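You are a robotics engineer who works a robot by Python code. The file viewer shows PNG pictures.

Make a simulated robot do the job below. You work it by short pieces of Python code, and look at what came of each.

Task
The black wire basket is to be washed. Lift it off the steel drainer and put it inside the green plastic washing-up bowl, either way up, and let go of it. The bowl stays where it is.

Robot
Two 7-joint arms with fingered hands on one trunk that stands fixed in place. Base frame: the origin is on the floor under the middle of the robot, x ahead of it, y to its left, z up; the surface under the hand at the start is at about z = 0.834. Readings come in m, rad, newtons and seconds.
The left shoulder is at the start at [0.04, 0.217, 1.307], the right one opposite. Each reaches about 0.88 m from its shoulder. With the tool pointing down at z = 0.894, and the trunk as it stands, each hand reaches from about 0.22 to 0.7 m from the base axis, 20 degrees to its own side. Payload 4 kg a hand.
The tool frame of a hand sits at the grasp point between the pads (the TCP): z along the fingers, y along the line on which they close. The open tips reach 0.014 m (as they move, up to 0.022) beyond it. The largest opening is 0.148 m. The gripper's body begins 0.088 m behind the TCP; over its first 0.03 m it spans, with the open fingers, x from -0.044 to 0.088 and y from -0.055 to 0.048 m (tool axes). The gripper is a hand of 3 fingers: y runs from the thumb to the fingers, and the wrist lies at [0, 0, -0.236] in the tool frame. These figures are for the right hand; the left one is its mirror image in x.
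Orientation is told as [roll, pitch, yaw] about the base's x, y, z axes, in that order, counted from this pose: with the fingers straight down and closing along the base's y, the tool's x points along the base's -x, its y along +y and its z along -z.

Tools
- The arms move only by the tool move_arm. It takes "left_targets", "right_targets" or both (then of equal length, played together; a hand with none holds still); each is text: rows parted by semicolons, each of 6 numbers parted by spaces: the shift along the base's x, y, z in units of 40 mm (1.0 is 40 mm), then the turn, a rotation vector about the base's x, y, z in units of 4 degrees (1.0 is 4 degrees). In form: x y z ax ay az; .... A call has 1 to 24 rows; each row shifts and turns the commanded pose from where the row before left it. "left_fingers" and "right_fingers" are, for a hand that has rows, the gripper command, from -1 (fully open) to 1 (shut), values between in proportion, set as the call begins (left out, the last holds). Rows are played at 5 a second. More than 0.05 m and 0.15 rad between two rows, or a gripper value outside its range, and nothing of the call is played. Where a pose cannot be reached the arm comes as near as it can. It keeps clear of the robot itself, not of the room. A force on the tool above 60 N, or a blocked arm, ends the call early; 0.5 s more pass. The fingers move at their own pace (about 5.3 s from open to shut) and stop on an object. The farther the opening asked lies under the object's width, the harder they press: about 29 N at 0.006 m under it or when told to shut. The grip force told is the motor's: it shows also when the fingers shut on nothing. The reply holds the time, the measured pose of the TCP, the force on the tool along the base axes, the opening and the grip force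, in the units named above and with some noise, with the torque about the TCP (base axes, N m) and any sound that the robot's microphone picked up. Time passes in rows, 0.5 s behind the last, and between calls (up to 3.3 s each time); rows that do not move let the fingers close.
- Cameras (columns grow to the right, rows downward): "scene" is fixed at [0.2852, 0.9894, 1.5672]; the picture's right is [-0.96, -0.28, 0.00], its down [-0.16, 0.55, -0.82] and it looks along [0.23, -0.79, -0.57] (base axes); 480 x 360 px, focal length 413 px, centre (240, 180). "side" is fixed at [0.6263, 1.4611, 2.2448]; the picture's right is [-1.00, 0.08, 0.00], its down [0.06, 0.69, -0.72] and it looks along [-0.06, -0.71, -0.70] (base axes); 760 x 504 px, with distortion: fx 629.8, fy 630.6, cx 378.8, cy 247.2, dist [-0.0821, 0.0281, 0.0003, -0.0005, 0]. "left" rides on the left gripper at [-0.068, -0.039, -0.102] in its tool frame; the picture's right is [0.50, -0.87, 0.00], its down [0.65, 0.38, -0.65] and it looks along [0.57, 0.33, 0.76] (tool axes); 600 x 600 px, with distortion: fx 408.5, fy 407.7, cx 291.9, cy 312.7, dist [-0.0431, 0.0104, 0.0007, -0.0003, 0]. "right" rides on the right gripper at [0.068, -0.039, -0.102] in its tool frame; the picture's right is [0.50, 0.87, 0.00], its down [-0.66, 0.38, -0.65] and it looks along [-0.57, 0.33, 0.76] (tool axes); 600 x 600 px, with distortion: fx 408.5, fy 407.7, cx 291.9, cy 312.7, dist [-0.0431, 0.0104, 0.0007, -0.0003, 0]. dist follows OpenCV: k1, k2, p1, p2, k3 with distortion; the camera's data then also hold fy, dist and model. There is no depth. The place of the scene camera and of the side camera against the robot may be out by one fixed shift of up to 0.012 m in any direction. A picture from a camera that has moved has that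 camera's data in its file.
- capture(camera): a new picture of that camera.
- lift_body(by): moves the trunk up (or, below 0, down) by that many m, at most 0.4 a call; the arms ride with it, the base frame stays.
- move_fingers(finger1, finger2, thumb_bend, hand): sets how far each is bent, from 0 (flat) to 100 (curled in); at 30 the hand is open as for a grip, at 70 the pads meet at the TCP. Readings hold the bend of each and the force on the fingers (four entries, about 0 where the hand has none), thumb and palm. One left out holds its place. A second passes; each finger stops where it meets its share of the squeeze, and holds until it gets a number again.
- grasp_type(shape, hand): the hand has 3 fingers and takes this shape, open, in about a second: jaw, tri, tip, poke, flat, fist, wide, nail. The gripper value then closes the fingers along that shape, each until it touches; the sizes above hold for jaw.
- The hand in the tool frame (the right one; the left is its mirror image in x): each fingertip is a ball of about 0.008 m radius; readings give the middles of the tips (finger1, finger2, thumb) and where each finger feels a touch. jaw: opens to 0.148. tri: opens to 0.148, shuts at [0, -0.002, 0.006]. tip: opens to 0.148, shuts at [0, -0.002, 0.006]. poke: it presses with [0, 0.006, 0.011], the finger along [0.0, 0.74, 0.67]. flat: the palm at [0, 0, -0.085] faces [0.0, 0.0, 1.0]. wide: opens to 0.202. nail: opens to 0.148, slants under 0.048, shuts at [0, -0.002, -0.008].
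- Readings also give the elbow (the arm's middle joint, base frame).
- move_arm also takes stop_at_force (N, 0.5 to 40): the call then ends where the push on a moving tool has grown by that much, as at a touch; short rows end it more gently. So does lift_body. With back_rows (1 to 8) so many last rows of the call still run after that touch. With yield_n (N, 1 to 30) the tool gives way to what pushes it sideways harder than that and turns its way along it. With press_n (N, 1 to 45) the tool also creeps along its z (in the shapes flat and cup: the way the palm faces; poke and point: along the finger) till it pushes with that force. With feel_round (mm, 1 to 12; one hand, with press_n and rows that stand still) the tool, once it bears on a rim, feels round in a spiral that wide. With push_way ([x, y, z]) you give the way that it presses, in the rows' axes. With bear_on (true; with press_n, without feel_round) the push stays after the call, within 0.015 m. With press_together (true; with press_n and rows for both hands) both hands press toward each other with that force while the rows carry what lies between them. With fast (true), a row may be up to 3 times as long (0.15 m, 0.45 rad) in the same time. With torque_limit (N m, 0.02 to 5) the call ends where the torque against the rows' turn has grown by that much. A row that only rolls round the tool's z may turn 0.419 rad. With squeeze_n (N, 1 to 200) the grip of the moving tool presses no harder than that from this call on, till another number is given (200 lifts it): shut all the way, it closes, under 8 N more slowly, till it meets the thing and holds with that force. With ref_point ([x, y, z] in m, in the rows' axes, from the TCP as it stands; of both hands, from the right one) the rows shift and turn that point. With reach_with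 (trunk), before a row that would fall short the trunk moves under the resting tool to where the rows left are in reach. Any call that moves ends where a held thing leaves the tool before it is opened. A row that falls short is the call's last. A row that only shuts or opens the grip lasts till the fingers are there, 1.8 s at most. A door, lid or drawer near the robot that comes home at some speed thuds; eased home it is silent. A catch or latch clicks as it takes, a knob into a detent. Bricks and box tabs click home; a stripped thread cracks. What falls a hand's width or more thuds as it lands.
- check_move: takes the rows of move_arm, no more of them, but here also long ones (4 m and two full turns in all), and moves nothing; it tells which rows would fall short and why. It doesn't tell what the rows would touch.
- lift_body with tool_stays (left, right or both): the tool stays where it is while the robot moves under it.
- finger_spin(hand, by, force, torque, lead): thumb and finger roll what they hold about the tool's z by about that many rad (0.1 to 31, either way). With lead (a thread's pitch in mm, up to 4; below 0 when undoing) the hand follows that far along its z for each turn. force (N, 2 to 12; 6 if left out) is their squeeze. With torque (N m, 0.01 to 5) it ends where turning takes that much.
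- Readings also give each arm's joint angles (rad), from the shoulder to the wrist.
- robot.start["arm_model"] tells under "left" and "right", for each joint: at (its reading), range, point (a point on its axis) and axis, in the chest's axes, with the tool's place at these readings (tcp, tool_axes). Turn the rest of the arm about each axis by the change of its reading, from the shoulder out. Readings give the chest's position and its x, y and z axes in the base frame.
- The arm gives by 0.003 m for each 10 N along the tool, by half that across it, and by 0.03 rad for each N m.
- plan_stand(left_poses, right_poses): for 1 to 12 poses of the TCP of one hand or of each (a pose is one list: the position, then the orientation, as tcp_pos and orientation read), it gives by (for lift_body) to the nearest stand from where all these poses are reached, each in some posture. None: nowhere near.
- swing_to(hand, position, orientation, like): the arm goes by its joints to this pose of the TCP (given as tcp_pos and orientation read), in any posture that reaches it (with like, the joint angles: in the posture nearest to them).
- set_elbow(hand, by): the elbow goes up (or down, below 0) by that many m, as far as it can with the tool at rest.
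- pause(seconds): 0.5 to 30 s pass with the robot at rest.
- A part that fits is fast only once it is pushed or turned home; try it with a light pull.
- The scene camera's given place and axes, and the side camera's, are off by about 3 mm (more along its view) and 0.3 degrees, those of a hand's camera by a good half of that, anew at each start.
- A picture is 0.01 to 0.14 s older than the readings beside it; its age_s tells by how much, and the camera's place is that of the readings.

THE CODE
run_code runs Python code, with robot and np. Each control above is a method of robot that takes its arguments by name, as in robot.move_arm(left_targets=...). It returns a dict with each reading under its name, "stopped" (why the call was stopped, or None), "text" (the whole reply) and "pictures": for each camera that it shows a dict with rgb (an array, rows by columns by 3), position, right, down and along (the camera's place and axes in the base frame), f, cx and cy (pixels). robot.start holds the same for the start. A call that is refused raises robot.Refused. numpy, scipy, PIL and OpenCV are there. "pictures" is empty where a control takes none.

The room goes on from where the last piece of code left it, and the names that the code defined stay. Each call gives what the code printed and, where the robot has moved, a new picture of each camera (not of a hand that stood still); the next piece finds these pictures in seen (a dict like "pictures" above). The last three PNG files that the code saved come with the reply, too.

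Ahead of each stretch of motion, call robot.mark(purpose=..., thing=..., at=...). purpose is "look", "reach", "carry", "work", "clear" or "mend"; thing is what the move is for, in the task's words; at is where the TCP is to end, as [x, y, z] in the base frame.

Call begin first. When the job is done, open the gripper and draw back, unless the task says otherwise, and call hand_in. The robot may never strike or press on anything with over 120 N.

Request:
begin()

```text
The code runs in /workdir/runs/start0.
time: 0.0
left_tcp_pos: [0.3013, 0.2389, 1.249]
left_orientation: [0.0, -0.001, 0.003]
left_wrist_force: [0.6, 0.4, 0.1]
left_ft_torque: [0.01, -0.02, -0.01]
left_opening: 0.1482
left_finger_force: 0.1
left_shape: jaw
left_bend: [30.0, 30.0, 30.0]
left_finger forces: [0.1, 0.0, 0.0, 0.0, 0.0, 0.0]
left_fingertips: [[-0.0708, 0.0409, 0.0063], [0.0713, 0.0403, 0.0064], [0.0003, -0.0821, 0.0063]]
left_joint angles: [-0.503, 2.239, 0.983, 2.358, -1.428, 1.676, -0.871]
left_elbow: [0.1727, 0.4897, 1.5114]
right_tcp_pos: [0.5203, -0.0437, 1.26]
right_orientation: [-0.001, 0.002, 0.0]
right_wrist_force: [1.0, 1.0, 0.0]
right_ft_torque: [-0.01, -0.03, 0.01]
right_opening: 0.1478
right_finger_force: 0.0
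right_shape: jaw
right_bend: [30.0, 30.0, 30.0]
right_finger forces: [0.0, 0.0, 0.0, 0.1, 0.0, 0.1]
right_fingertips: [[0.071, 0.0409, 0.006], [-0.0715, 0.0407, 0.0058], [-0.0001, -0.0827, 0.0063]]
right_joint angles: [1.852, 0.248, -1.393, 1.367, -2.234, 2.367, 1.861]
right_elbow: [0.3865, -0.2752, 1.414]
trunk travel left (down, up): [-0.476, 0.029]
chest position: [0.0057, 0.0021, 1.3057]
chest axes: [[1.0, -0.0002, -0.0041], [0.0002, 1.0, -0.0011], [0.0041, 0.0011, 1.0]]
at 0 s; pictures: scene, right, left, side
```

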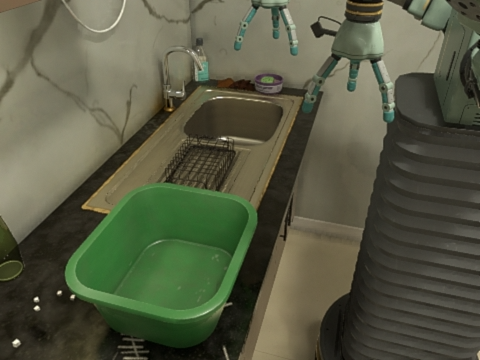

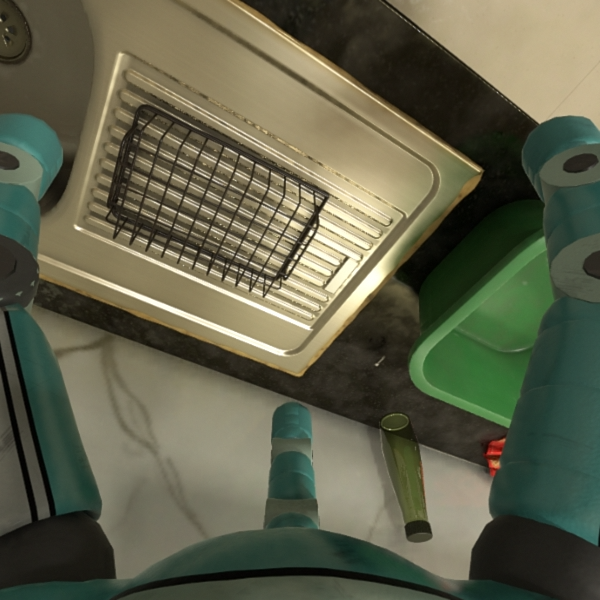

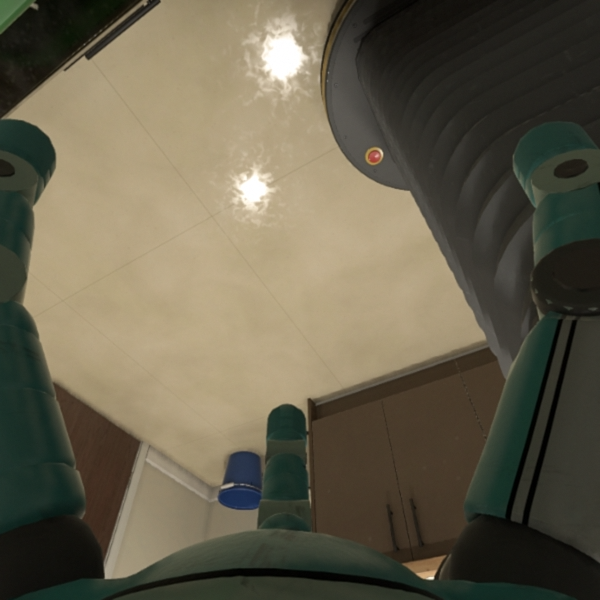

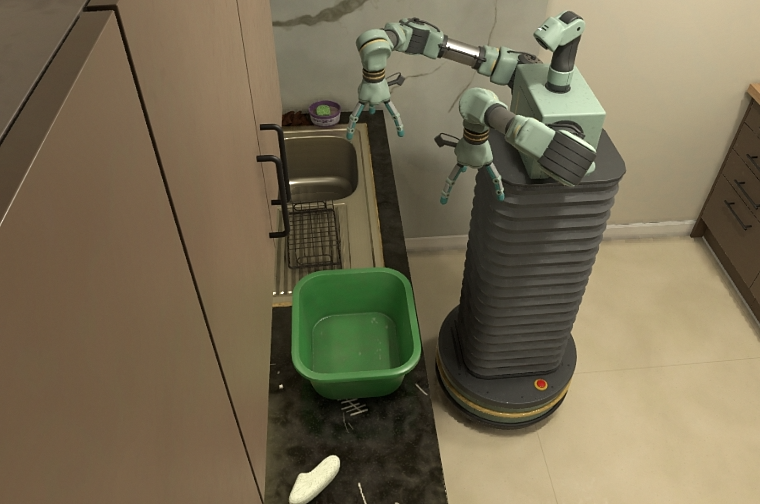

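```python
from PIL import Image
import cv2
P=robot.start['pictures']
for k,v in P.items():
    print(k,{a:(b if a!='rgb' else b.shape) for a,b in v.items()})
print(robot.start.keys())
print(robot.start['arm_model'])
def crop(p,box,s,name):
    im=Image.fromarray(p['rgb']).crop(box); im=im.resize((int(im.width*s),int(im.height*s)),Image.BICUBIC); im.save(name)
crop(P['right'],(80,70,360,330),4,'a.png')
crop(P['scene'],(140,110,260,210),8,'b.png')
crop(P['side'],(270,180,380,290),8,'c.png')
```

```text
scene {'position': array([0.2852, 0.9894, 1.5672]), 'right': array([-0.96, -0.28,  0.  ]), 'down': array([-0.1608,  0.5514, -0.8186]), 'along': array([ 0.2292, -0.7859, -0.5743]), 'f': 412.9, 'cx': 240.0, 'cy': 180.0, 'age_s': 0.056, 'rgb': (360, 480, 3)}
right {'position': array([ 0.4528, -0.083 ,  1.3619]), 'right': array([-0.4996,  0.8662, -0.0012]), 'down': array([0.656 , 0.3791, 0.6525]), 'along': array([ 0.5657,  0.3253, -0.7578]), 'f': 408.5, 'cx': 291.9, 'cy': 312.7, 'fy': 407.7, 'dist': array([-0.0431,  0.0104,  0.0007, -0.0003,  0.    ]), 'model': 'radial', 'age_s': 0.035, 'rgb': (600, 600, 3)}
left {'position': array([0.3689, 0.2008, 1.3502]), 'right': array([-0.4974, -0.8675,  0.0011]), 'down': array([-0.6562,  0.377 ,  0.6537]), 'along': array([-0.5675,  0.3245, -0.7567]), 'f': 408.5, 'cx': 291.9, 'cy': 312.7, 'fy': 407.7, 'dist': array([-0.0431,  0.0104,  0.0007, -0.0003,  0.    ]), 'model': 'radial', 'age_s': 0.023, 'rgb': (600, 600, 3)}
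side {'position': array([0.6263, 1.4611, 2.2448]), 'right': array([-0.9965,  0.0831,  0.    ]), 'down': array([ 0.0579,  0.6942, -0.7175]), 'along': array([-0.0597, -0.715 , -0.6966]), 'f': 629.8, 'cx': 378.8, 'cy': 247.2, 'fy': 630.6, 'dist': array([-0.0821,  0.0281,  0.0003, -0.0005,  0.    ]), 'model': 'radial', 'age_s': 0.058, 'rgb': (504, 760, 3)}
dict_keys(['stopped', 'text', 'time', 'left_tcp_pos', 'left_orientation', 'left_wrist_force', 'left_ft_torque', 'left_opening', 'left_finger_force', 'left_shape', 'left_bend', 'left_finger forces', 'left_fingertips', 'left_joint angles', 'left_elbow', 'right_tcp_pos', 'right_orientation', 'right_wrist_force', 'right_ft_torque', 'right_opening', 'right_finger_force', 'right_shape', 'right_bend', 'right_finger forces', 'right_fingertips', 'right_joint angles', 'right_elbow', 'trunk travel left (down, up)', 'chest position', 'chest axes', 'pictures', 'arm_model'])
{'left': {'at': [-0.50196, 2.23943, 0.98262, 2.35724, -1.42698, 1.67604, -0.87127], 'range': [[-1.15192, 2.96706], [-0.40143, 2.56563], [-2.56563, 2.56563], [0.03491, 2.51327], [-2.86234, 2.86234], [-2.86234, 2.86234], [-3.00197, 3.00197]], 'point': [[0.0346, 0.145, 0.0011], [0.0346, 0.2151, 0.0012], [0.0671, 0.3011, 0.061], [0.1668, 0.486, 0.2097], [0.2216, 0.4099, 0.2128], [0.2887, 0.2362, 0.181], [0.2891, 0.2362, 0.126]], 'axis': [[0.0, -1.0, -0.0011], [0.8786, 0.0005, -0.4776], [-0.2961, -0.7841, -0.5455], [0.523, 0.3448, -0.7795], [-0.3549, 0.9196, 0.1686], [0.5515, 0.6642, 0.5047], [-0.0081, -0.0001, 1.0]], 'slides': [False, False, False, False, False, False, False], 'tcp': [0.2906, 0.2362, -0.0547], 'tool_axes': [[-1.0, -0.003, -0.0081], [-0.003, 1.0, 0.0001], [0.0081, 0.0001, -1.0]]}, 'right': {'at': [1.85127, 0.24853, -1.39207, 1.36659, -2.23332, 2.36632, 1.86035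], 'range': [[-1.15192, 2.96706], [-0.40143, 2.56563], [-2.56563, 2.56563], [0.03491, 2.51327], [-2.86234, 2.86234], [-2.86234, 2.86234], [-3.00197, 3.00197]], 'point': [[0.0346, -0.1478, 0.0008], [0.0346, -0.218, 0.0007], [0.1366, -0.245, 0.0305], [0.3799, -0.2793, 0.1072], [0.4388, -0.2138, 0.1395], [0.5082, -0.0468, 0.1942], [0.5086, -0.0467, 0.1392]], 'axis': [[0.0, -1.0, -0.0011], [0.2807, 0.001, -0.9598], [0.9303, -0.2463, 0.2718], [-0.3182, -0.1733, 0.932], [0.3674, 0.8838, 0.2897], [-0.2434, 0.8311, -0.5001], [0.0068, 0.0021, -1.0]], 'slides': [False, False, False, False, False, False, False], 'tcp': [0.5098, -0.0463, -0.0414], 'tool_axes': [[-1.0, 0.0006, -0.0068], [0.0006, 1.0, 0.0021], [0.0068, 0.0021, -1.0]]}}
at 0 s; pictures: a.png, b.png, c.png
```

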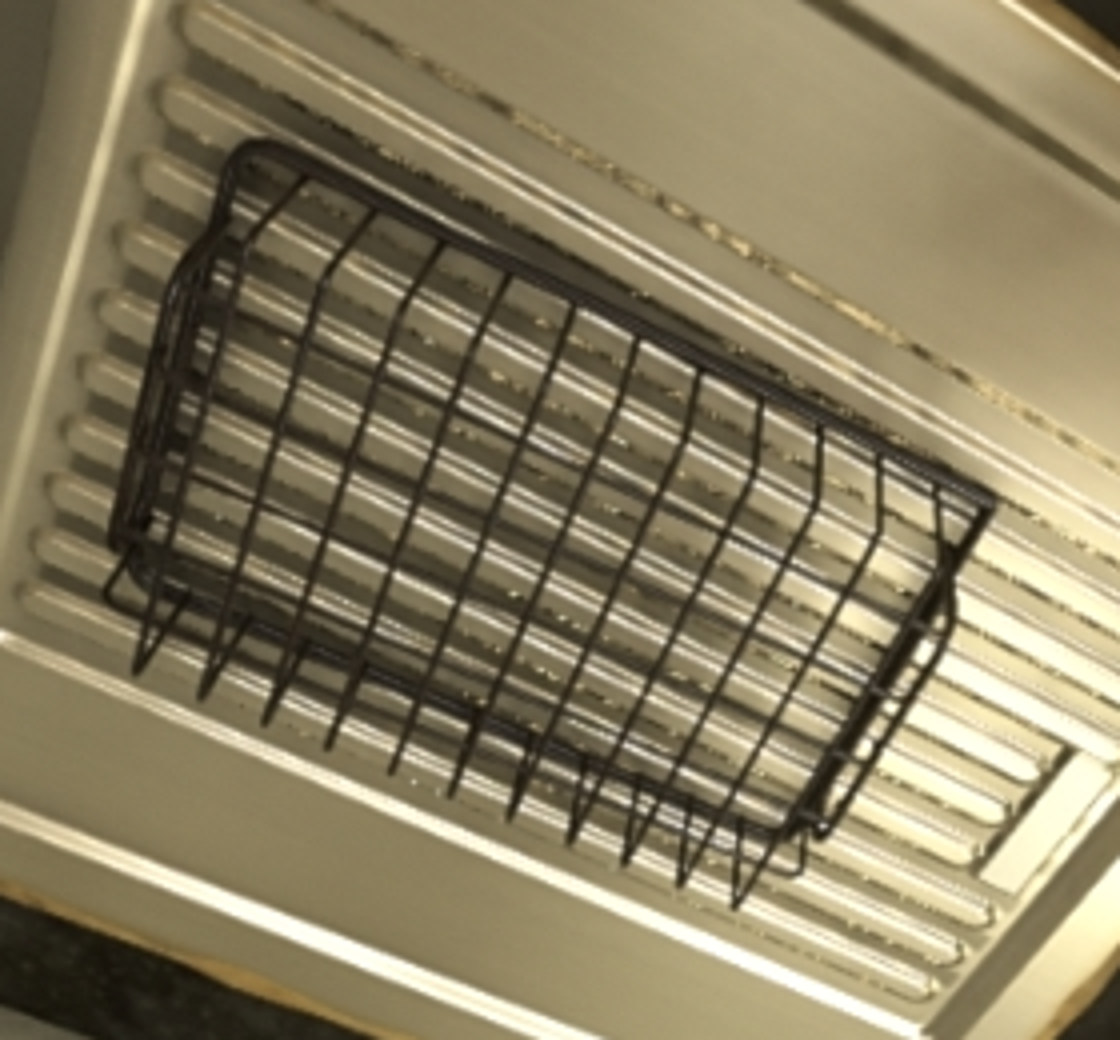

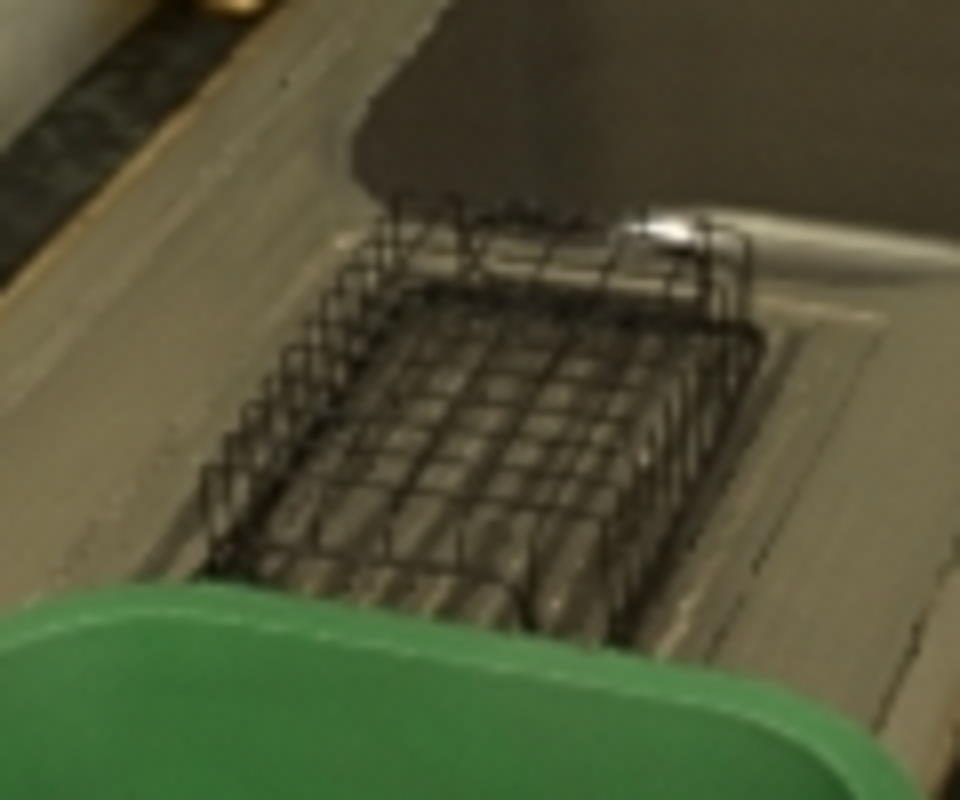

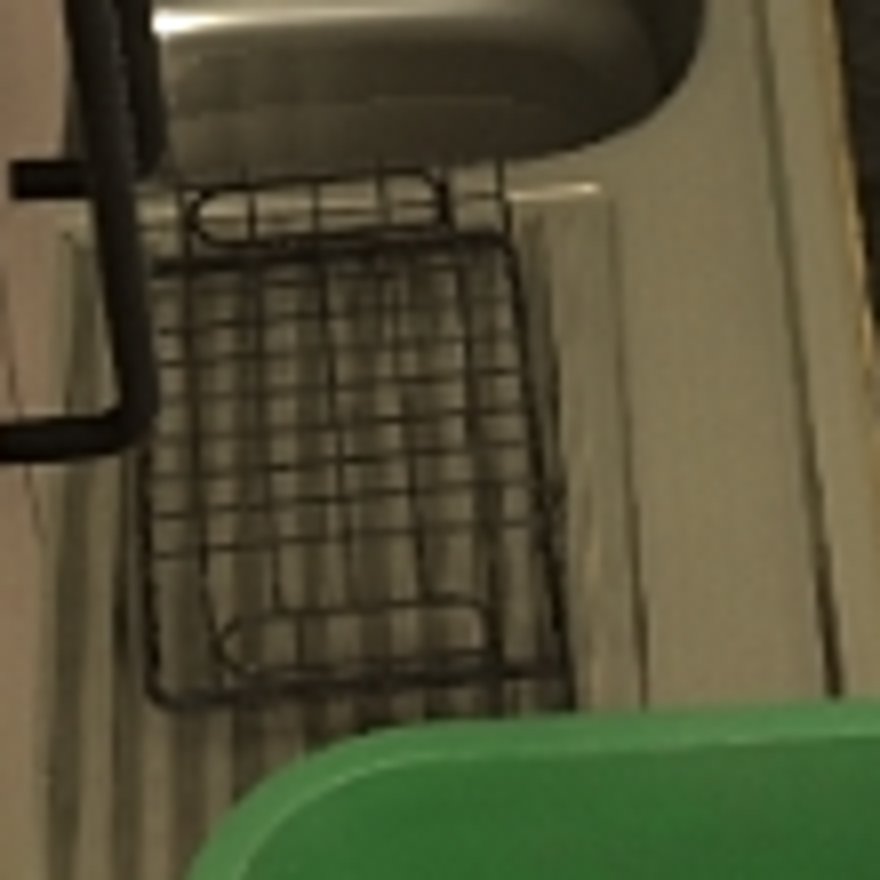

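```python
def K(p): return np.array([[p['f'],0,p['cx']],[0,p.get('fy',p['f']),p['cy']],[0,0,1.]])
def ray(p,u,v):
    d=np.array(p.get('dist',np.zeros(5)),float)
    x,y=cv2.undistortPoints(np.array([[[u,v]]],float),K(p),d)[0,0]
    r=x*np.array(p['right'])+y*np.array(p['down'])+np.array(p['along'])
    return np.array(p['position']),r/np.linalg.norm(r)
def onz(p,u,v,z):
    o,r=ray(p,u,v); return o+r*(z-o[2])/r[2]
def proj(p,X):
    X=np.atleast_2d(X)-p['position']
    C=np.stack([X@p['right'],X@p['down'],X@p['along']],1)
    return cv2.projectPoints(C,np.zeros(3),np.zeros(3),K(p),np.array(p.get('dist',np.zeros(5)),float))[0][:,0]
def tri(obs):
    A=np.zeros((3,3));b=np.zeros(3)
    for p,u,v in obs:
        o,r=ray(p,u,v);M=np.eye(3)-np.outer(r,r);A+=M;b+=M@o
    X=np.linalg.solve(A,b)
    return X,[ (proj(p,X)[0]-[u,v]).round(1) for p,u,v in obs]
np.set_printoptions(precision=4,suppress=True)
R_=lambda x,y:(P['right'],80+x/4-.5,70+y/4-.5)
S_=lambda x,y:(P['scene'],140+x/8-.5,110+y/8-.5)
D_=lambda x,y:(P['side'],270+x/8-.5,180+y/8-.5)
print('rim near -y',tri([R_(245,150),S_(757,335),D_(508,240)]))
print('rim near +y',tri([R_(992,502),D_(567,672)]))
print('rim far +y',tri([R_(780,835),D_(162,700)]))
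print('rim far -y',tri([R_(140,580),S_(415,290)]))
print('top far +y last wire',tri([R_(737,908),S_(207,470),D_(150,556)]))
print('top far -y first wire',tri([R_(135,675),S_(395,200)]))
print('top near -y first wire',tri([R_(245,248),S_(748,235),D_(503,165)]))
print('top near +y last wire',tri([R_(945,560),S_(605,520),D_(535,520)]))
for nm,(x,y) in dict(a=(245,150),b=(992,502),c=(780,835),d=(140,580)).items(): print(nm,onz(*R_(x,y),0.84))
acc={}
for c in ['right','scene','side']:
    ims=[robot.capture(camera=c)['pictures'][c]['rgb'].astype(float) for i in range(6)]
    acc[c]=dict(P[c]); acc[c]['rgb']=np.clip(np.mean(ims,0),0,255).astype(np.uint8)
crop(acc['scene'],(50,160,280,360),4,'a.png')
crop(acc['side'],(270,250,440,420),6,'b.png')
crop(acc['right'],(380,180,600,460),4,'c.png')
```

```text
rim near -y (array([ 0.6483, -0.1768,  0.8365]), [array([ 1.3, -3.9]), array([-0.5, -1.4]), array([-0.5,  1. ])])
rim near +y (array([0.6338, 0.0786, 0.8379]), [array([ 1.3, -1.4]), array([-0.7, -0.2])])
rim far +y (array([0.7912, 0.0821, 0.84  ]), [array([ 1.2, -1.2]), array([-0.7, -0.4])])
rim far -y (array([ 0.8044, -0.1668,  0.8371]), [array([ 1.5, -3.5]), array([-1.2, -0.9])])
top far +y last wire (array([0.7887, 0.065 , 0.8953]), [array([ 1.2, -3.1]), array([-0.9, -1.9]), array([-0.1,  1. ])])
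top far -y first wire (array([ 0.8031, -0.1507,  0.8908]), [array([ 1.7, -3.7]), array([-1.2, -1.1])])
top near -y first wire (array([ 0.6482, -0.1584,  0.8954]), [array([ 2.4, -5.9]), array([-1.2, -1.4]), array([-0.5,  0.6])])
top near +y last wire (array([0.6374, 0.0568, 0.8945]), [array([-0.1, -2.3]), array([-1.6, -1.4]), array([1.1, 1. ])])
a [ 0.652  -0.1761  0.84  ]
b [0.6356 0.0775 0.84  ]
c [0.794  0.0816 0.84  ]
d [ 0.8089 -0.1668  0.84  ]
at 0 s; pictures: a.png, b.png, c.png
```

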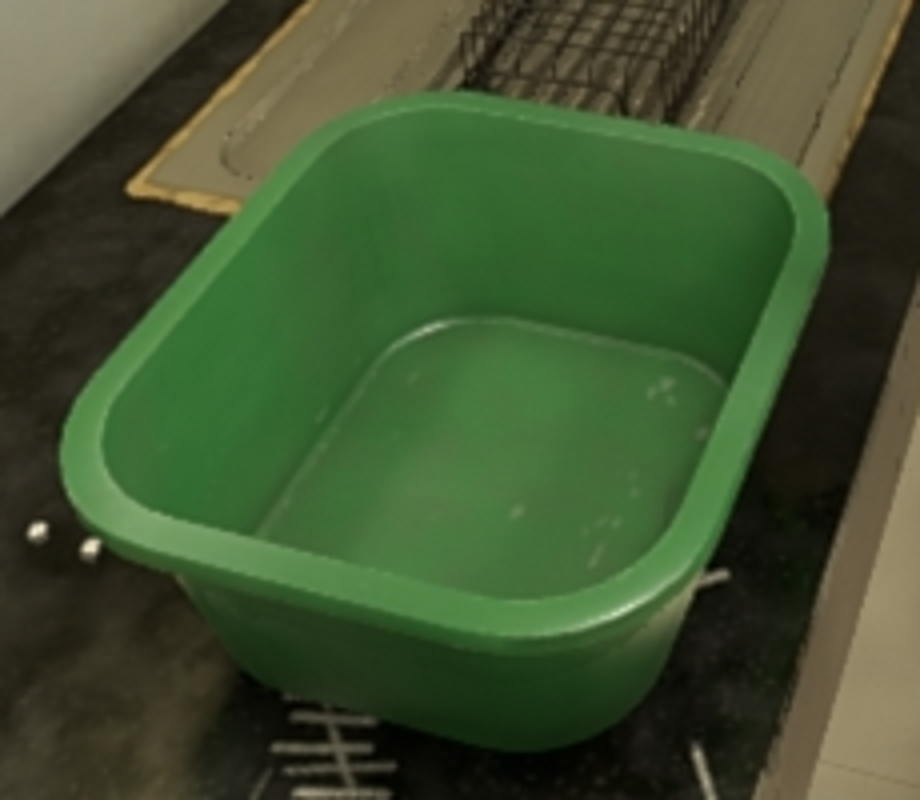

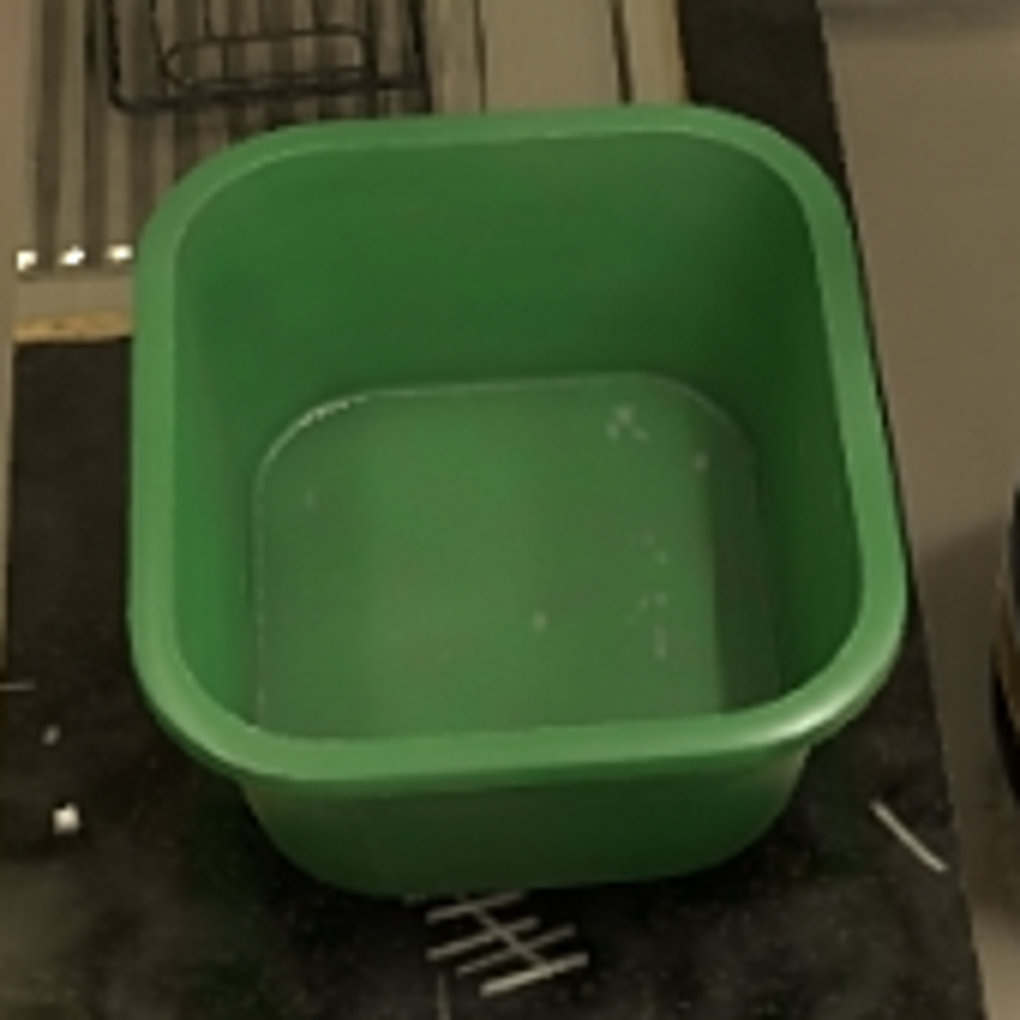

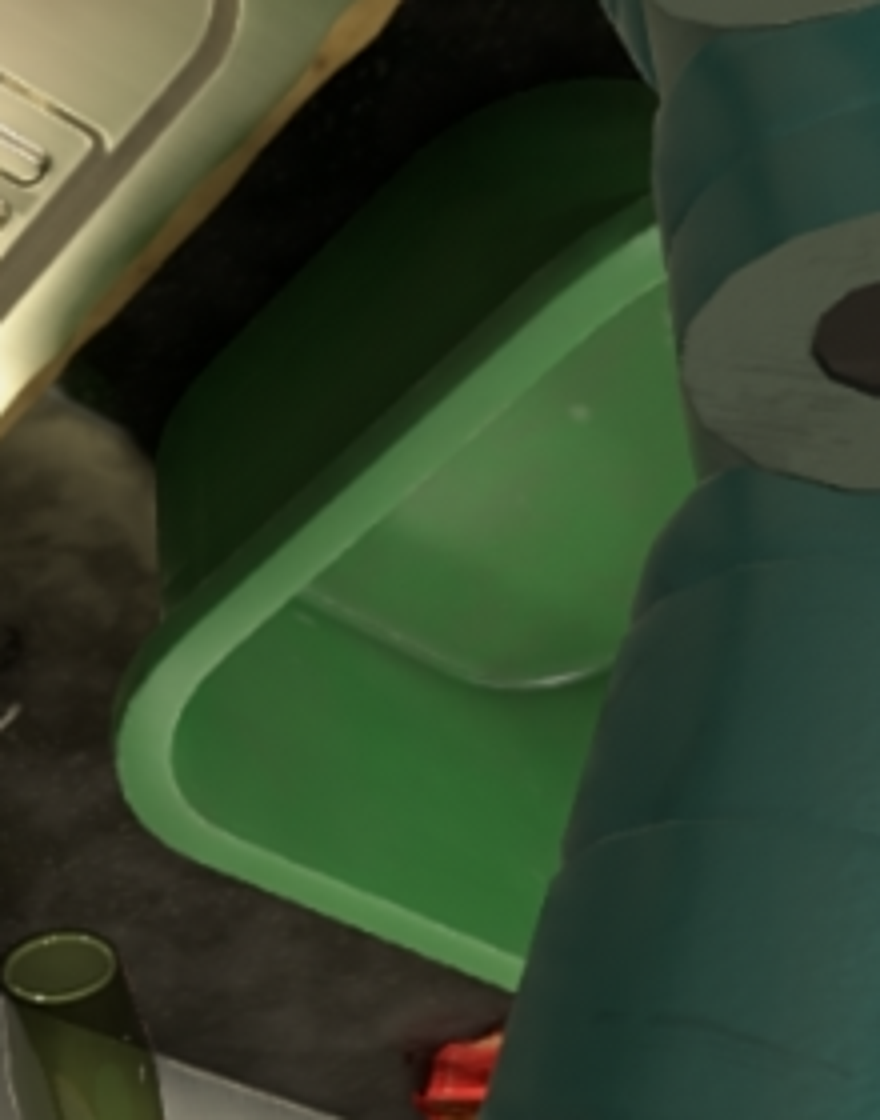

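```python
from scipy.optimize import least_squares
S2=lambda x,y:(P['scene'],50+x/4-.5,160+y/4-.5)
D2=lambda x,y:(P['side'],270+x/6-.5,250+y/6-.5)
R2=lambda x,y:(P['right'],380+x/4-.5,180+y/4-.5)
def sd(X,c):
    cx,cy,a,b,r,th=c
    d=X[:2]-[cx,cy];d=np.array([d[0]*np.cos(th)+d[1]*np.sin(th),-d[0]*np.sin(th)+d[1]*np.cos(th)])
    q=np.abs(d)-[a-r,b-r]
    return np.linalg.norm(np.maximum(q,0))+min(max(q),0)-r
rim=[S2(*p) for p in [(430,109),(600,128),(720,153),(780,188),(795,235),(740,365),(685,495),(640,567),(530,600),(400,575),(250,537),(150,508),(103,450),(135,380),(230,265),(325,150)]]+\
[D2(*p) for p in [(320,149),(480,141),(650,132),(750,152),(810,230),(835,410),(862,590),(830,670),(730,712),(520,728),(320,739),(220,710),(177,620),(176,450),(177,270),(220,185)]]+\
[R2(*p) for p in [(660,278),(540,372),(400,502),(290,600),(190,700),(171,760),(210,820),(350,885),(515,955)]]
f=lambda c,O:[sd(onz(*o,c[6]),c[:6]) for o in O]
r=least_squares(f,[.6,.42,.15,.17,.06,0,1.0],args=(rim,));print(r.x,np.std(r.fun),r.fun.round(3));RIM=r.x
fl=[S2(*p) for p in [(265,530),(320,440),(385,355),(430,328),(500,320),(600,338),(680,357),(725,385)]]+[D2(*p) for p in [(258,700),(255,600),(257,490),(290,430),(370,392),(500,382),(640,373),(720,405),(755,470),(775,650)]]+[R2(*p) for p in [(305,595),(400,642),(480,678),(540,684),(600,667)]]
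r=least_squares(f,[.6,.42,.13,.15,.06,0,.85],args=(fl,));print(r.x,np.std(r.fun));FL=r.x
print(tri([S2(517,512),D2(539,621),R2(579,411)]))
print(tri([S2(667,384),D2(625,413)]))
print(tri([S2(702,432),D2(700,461)]))
print('drainer corner',tri([S2(127,190),(P['right'],300,376)]))
crop(acc['side'],(180,0,480,300),3.5,'a.png')
crop(acc['right'],(90,90,230,290),6,'b.png')
crop(acc['right'],(210,140,350,310),6,'c.png')
```

```text
[0.6035 0.4279 0.1425 0.1612 0.0646 0.0052 0.9859] 0.003259043668027964 [-0.007  0.001 -0.003 -0.002  0.002  0.001  0.001  0.004  0.003  0.003
  0.002  0.001 -0.002 -0.006 -0.006 -0.006  0.004  0.003  0.002  0.
 -0.001 -0.002 -0.003 -0.001 -0.002 -0.002 -0.003 -0.001 -0.001 -0.001
 -0.001  0.003 -0.003  0.    -0.001 -0.001  0.     0.003  0.005  0.007
  0.008]
[ 0.6056  0.4325  0.1195  0.1474  0.0666 -0.0259  0.8357] 0.0035055511122236553
(array([0.5947, 0.4304, 0.8393]), [array([-1.3, -1.7]), array([-0.4,  0.8]), array([ 2. , -2.7])])
(array([0.5449, 0.3048, 0.83  ]), [array([ 0.4, -1. ]), array([-0.1,  0.9])])
(array([0.5116, 0.3378, 0.8312]), [array([ 0.4, -1. ]), array([-0. ,  0.8])])
drainer corner (array([0.9756, 0.2378, 0.835 ]), [array([-1. , -0.9]), array([ 0.7, -1.7])])
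at 0 s; pictures: a.png, b.png, c.png
```

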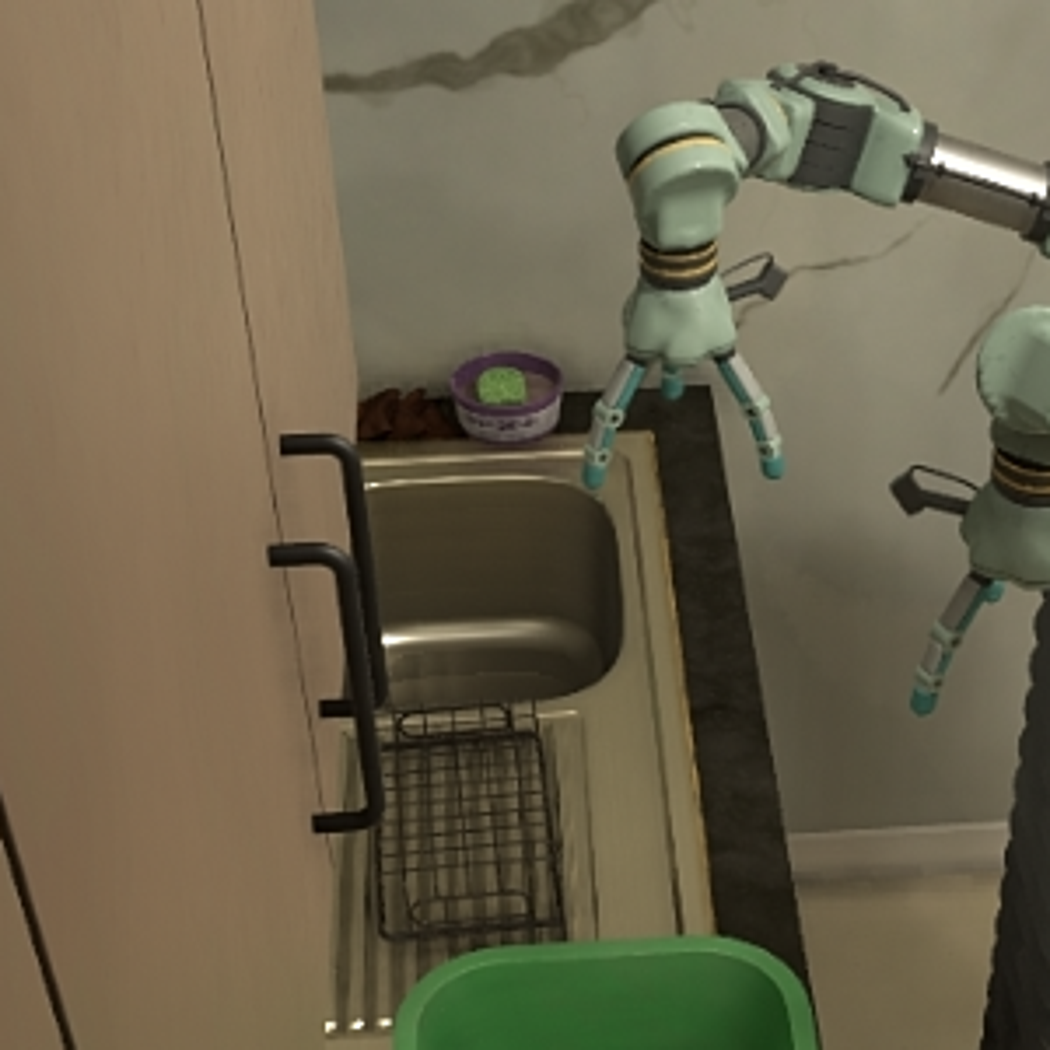

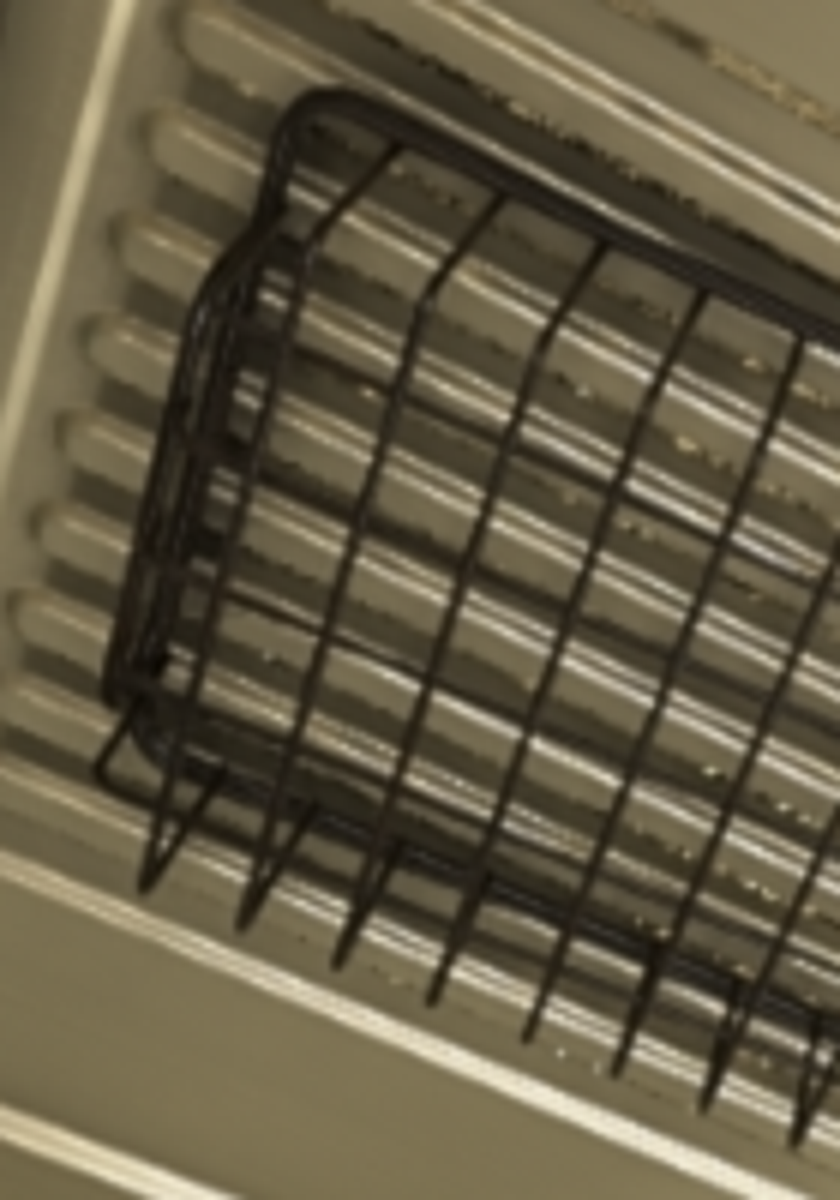

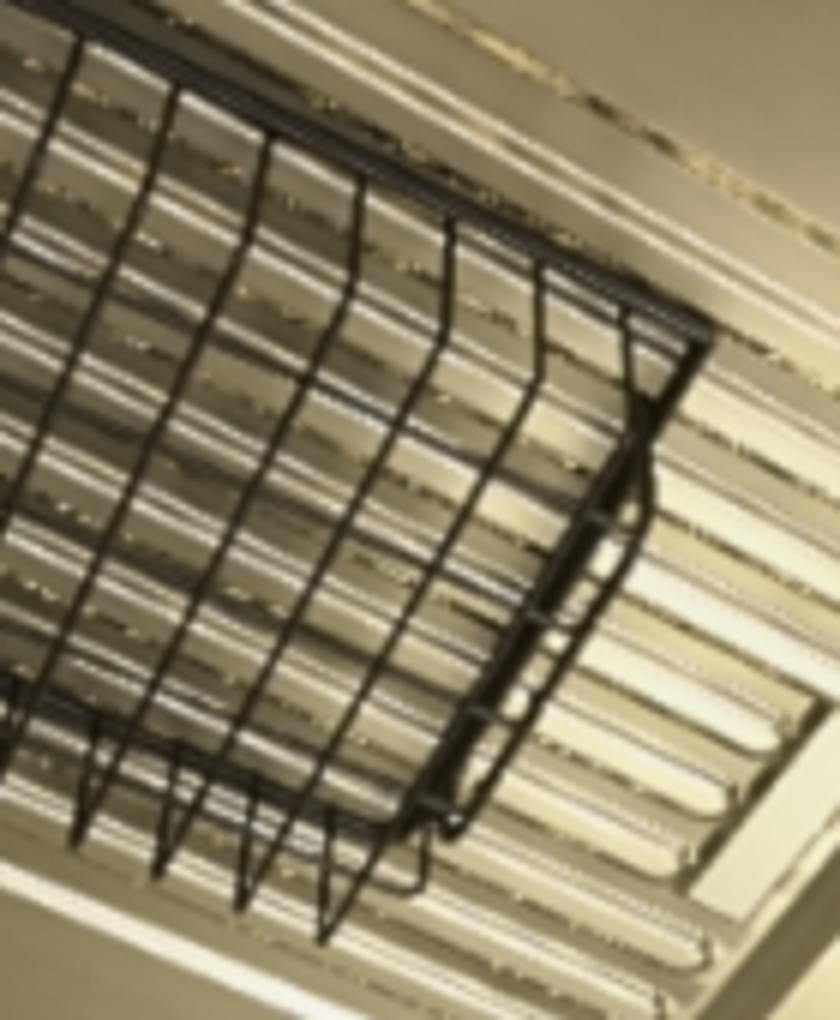

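```python
from scipy.spatial.transform import Rotation as Ro
R0=np.diag([-1.,1,-1])
def Rof(rpy): return Ro.from_euler('xyz',rpy).as_matrix()@R0
def rpyof(R): return Ro.from_matrix(R@R0.T).as_euler('xyz')
def ori(yaw,tilt,az):
    # lean: fingers point toward azimuth az
    ax=np.array([np.sin(np.radians(az)),-np.cos(np.radians(az)),0])
    return Ro.from_rotvec(ax*np.radians(tilt)).as_matrix()@Ro.from_euler('z',yaw,degrees=True).as_matrix()@R0
print(ori(93,10,3))
for yaw in [93,-27]:
  for pos in [(0.663,-0.037,0.885),(0.681,-0.037,0.885),(0.662,-0.016,0.885)]:
    for t in [6,9,12,15,18]:
        r=robot.plan_stand(left_poses=[list(pos)+list(rpyof(ori(yaw,t,3)))])
        print(yaw,pos,t,r.get('by'),r['text'][:110].replace('\n',' '))
AM=robot.start['arm_model']
def fk(h,q):
    m=AM[h];R=np.eye(3);t=np.zeros(3);pts=[]
    for a,p,ax,qq in zip(m['at'],m['point'],m['axis'],q):
        p=np.array(p);pts.append(R@p+t)
        Q=Ro.from_rotvec(np.array(ax)/np.linalg.norm(ax)*(qq-a)).as_matrix()
        t=R@(p-Q@p)+t;R=R@Q
    return R@np.array(m['tcp'])+t,R@np.array(m['tool_axes']).T,np.array(pts)
for e in [0.035,0.1,0.2,0.3,0.4,0.5,0.6,.8]:
    q=list(AM['left']['at']);q[3]=e;_,_,pts=fk('left',q);print(e,np.linalg.norm(pts[5]-pts[1]))
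crop(acc['right'],(240,390,340,550),6,'a.png')
crop(acc['scene'],(220,0,420,130),5,'b.png')
```

```text
[[ 0.0523 -0.9835  0.1734]
 [-0.9986 -0.0515  0.0091]
 [-0.     -0.1736 -0.9848]]
93 (0.663, -0.037, 0.885) 6 None by: None
93 (0.663, -0.037, 0.885) 9 None by: None
93 (0.663, -0.037, 0.885) 12 None by: None
93 (0.663, -0.037, 0.885) 15 None by: None
93 (0.663, -0.037, 0.885) 18 None by: None
93 (0.681, -0.037, 0.885) 6 None by: None
93 (0.681, -0.037, 0.885) 9 None by: None
93 (0.681, -0.037, 0.885) 12 None by: None
93 (0.681, -0.037, 0.885) 15 None by: None
93 (0.681, -0.037, 0.885) 18 None by: None
93 (0.662, -0.016, 0.885) 6 None by: None
93 (0.662, -0.016, 0.885) 9 None by: None
93 (0.662, -0.016, 0.885) 12 None by: None
93 (0.662, -0.016, 0.885) 15 None by: None
93 (0.662, -0.016, 0.885) 18 None by: None
-27 (0.663, -0.037, 0.885) 6 None by: None
-27 (0.663, -0.037, 0.885) 9 None by: None
-27 (0.663, -0.037, 0.885) 12 None by: None
-27 (0.663, -0.037, 0.885) 15 None by: None
-27 (0.663, -0.037, 0.885) 18 None by: None
-27 (0.681, -0.037, 0.885) 6 None by: None
-27 (0.681, -0.037, 0.885) 9 None by: None
-27 (0.681, -0.037, 0.885) 12 None by: None
-27 (0.681, -0.037, 0.885) 15 None by: None
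-27 (0.681, -0.037, 0.885) 18 None by: None
-27 (0.662, -0.016, 0.885) 6 None by: None
-27 (0.662, -0.016, 0.885) 9 None by: None
-27 (0.662, -0.016, 0.885) 12 None by: None
-27 (0.662, -0.016, 0.885) 15 None by: None
-27 (0.662, -0.016, 0.885) 18 None by: None
0.035 0.644052202259341
0.1 0.645312435847904
0.2 0.6459444469626772
0.3 0.6449912973691226
0.4 0.6424555000296424
0.5 0.6383437443228018
0.6 0.6326668889230654
0.8 0.6166820916052153
at 0 s; pictures: scene, side, a.png, b.png
```

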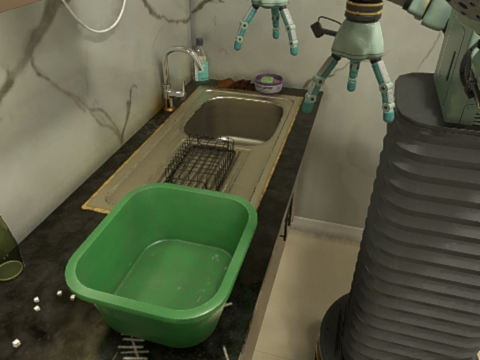

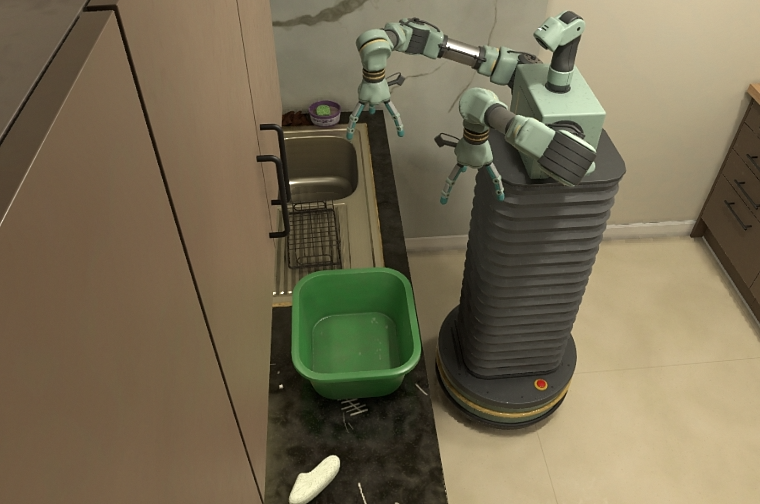

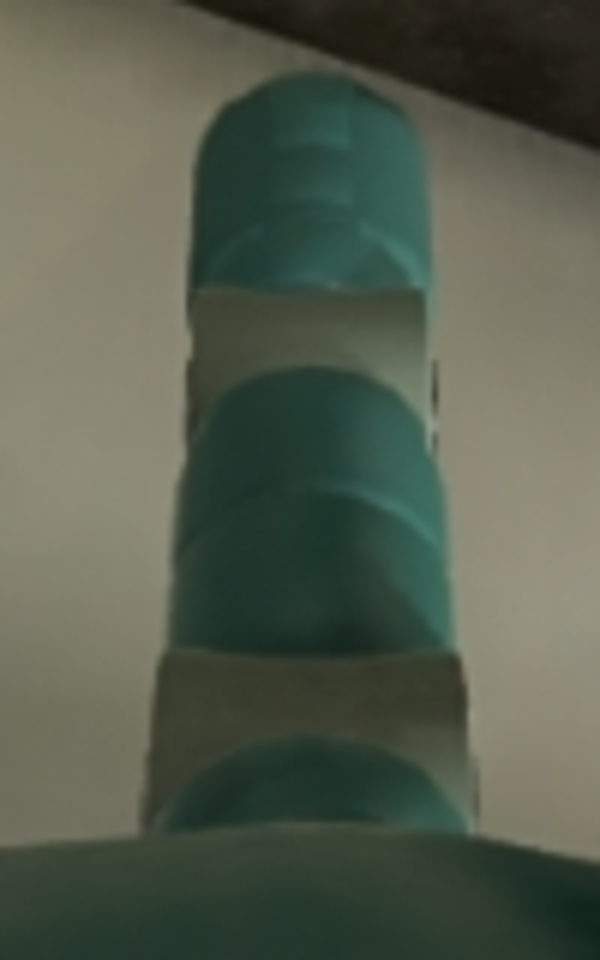

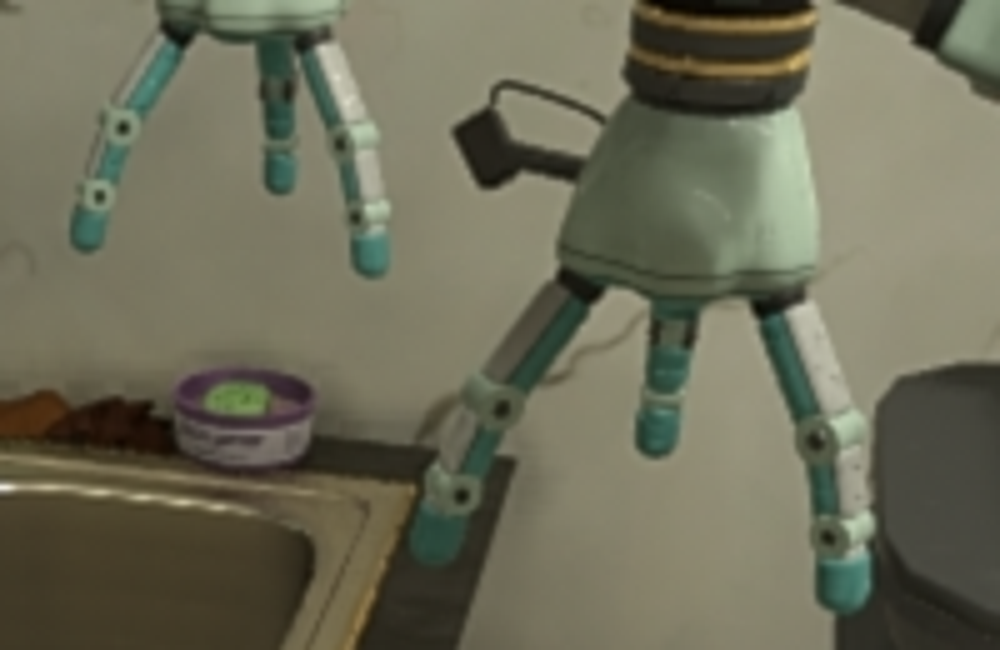

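```python
CH=np.array(robot.start['chest position']);CA=np.array(robot.start['chest axes']).T
for h in ['left','right']:
    p,R,pts=fk(h,robot.start[h+'_joint angles']);print(h,CA@p+CH,robot.start[h+'_tcp_pos'])
def ik(h,pos,R,dz,q0=None):
    rg=np.array(AM[h]['range']);q0=np.array(AM[h]['at'] if q0 is None else q0)
    def f(q):
        p,Q,_=fk(h,q)
        return np.r_[CA@p+CH+[0.004,0,dz]-pos,0.3*Ro.from_matrix(CA@Q@R.T).as_rotvec(),0.001*(q-q0)]
    r=least_squares(f,np.clip(q0,rg[:,0]+.031,rg[:,1]-.031),bounds=(rg[:,0]+.03,rg[:,1]-.03));return r.x,np.linalg.norm(r.fun[:6])
for t in [6,9,12,15,18]:
    print(t,*ik('left',np.array((0.663,-0.037,0.885)),ori(93,t,3),-0.16))
for pos,t in [((0.55,0.43,0.885),12),((0.6,0.2,0.885),12),((0.66,0.1,0.885),12),((0.66,0.05,0.885),12),((0.66,0.02,0.885),12),((0.55,-0.037,0.885),12),((0.663,-0.037,0.885),25),((0.663,-0.037,0.885),35)]:
    r=robot.plan_stand(left_poses=[list(pos)+list(rpyof(ori(93,t,3)))]);print(pos,t,r['text'])
for t in [9,12,15,18]:
    r=robot.plan_stand(left_poses=[[0.663,-0.037,0.885]+list(rpyof(ori(93,t,3)))],right_poses=[[0.45,-0.33,1.1,0,0,0]]);print(t,r['text'])
```

```text
left [0.2961 0.2383 1.2492] [0.3013, 0.2389, 1.249]
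right [ 0.5152 -0.0443  1.2623] [0.5203, -0.0437, 1.26]
6 [-1.1219  2.5356  0.9806  1.8445 -1.6812  0.8904  0.9675] 0.23199748952126945
9 [-1.1219  2.5356  0.9789  1.8596 -1.7387  0.8758  1.0124] 0.22835644102882496
12 [-1.1219  2.5356  0.9765  1.8748 -1.7987  0.8629  1.0587] 0.22501973345360385
15 [-1.1219  2.5356  0.9735  1.8902 -1.8612  0.8518  1.1065] 0.22200050628852125
18 [-1.1219  2.5356  0.9699  1.9057 -1.9261  0.843   1.1554] 0.21931114005069818
(0.55, 0.43, 0.885) 12 by: -0.1
(0.6, 0.2, 0.885) 12 by: -0.1
(0.66, 0.1, 0.885) 12 by: -0.2
(0.66, 0.05, 0.885) 12 by: -0.2
(0.66, 0.02, 0.885) 12 by: None
(0.55, -0.037, 0.885) 12 by: 0.0
(0.663, -0.037, 0.885) 25 by: -0.1
(0.663, -0.037, 0.885) 35 by: -0.2
9 by: None
12 by: None
15 by: None
18 by: None
at 0 s; pictures: scene, side
```

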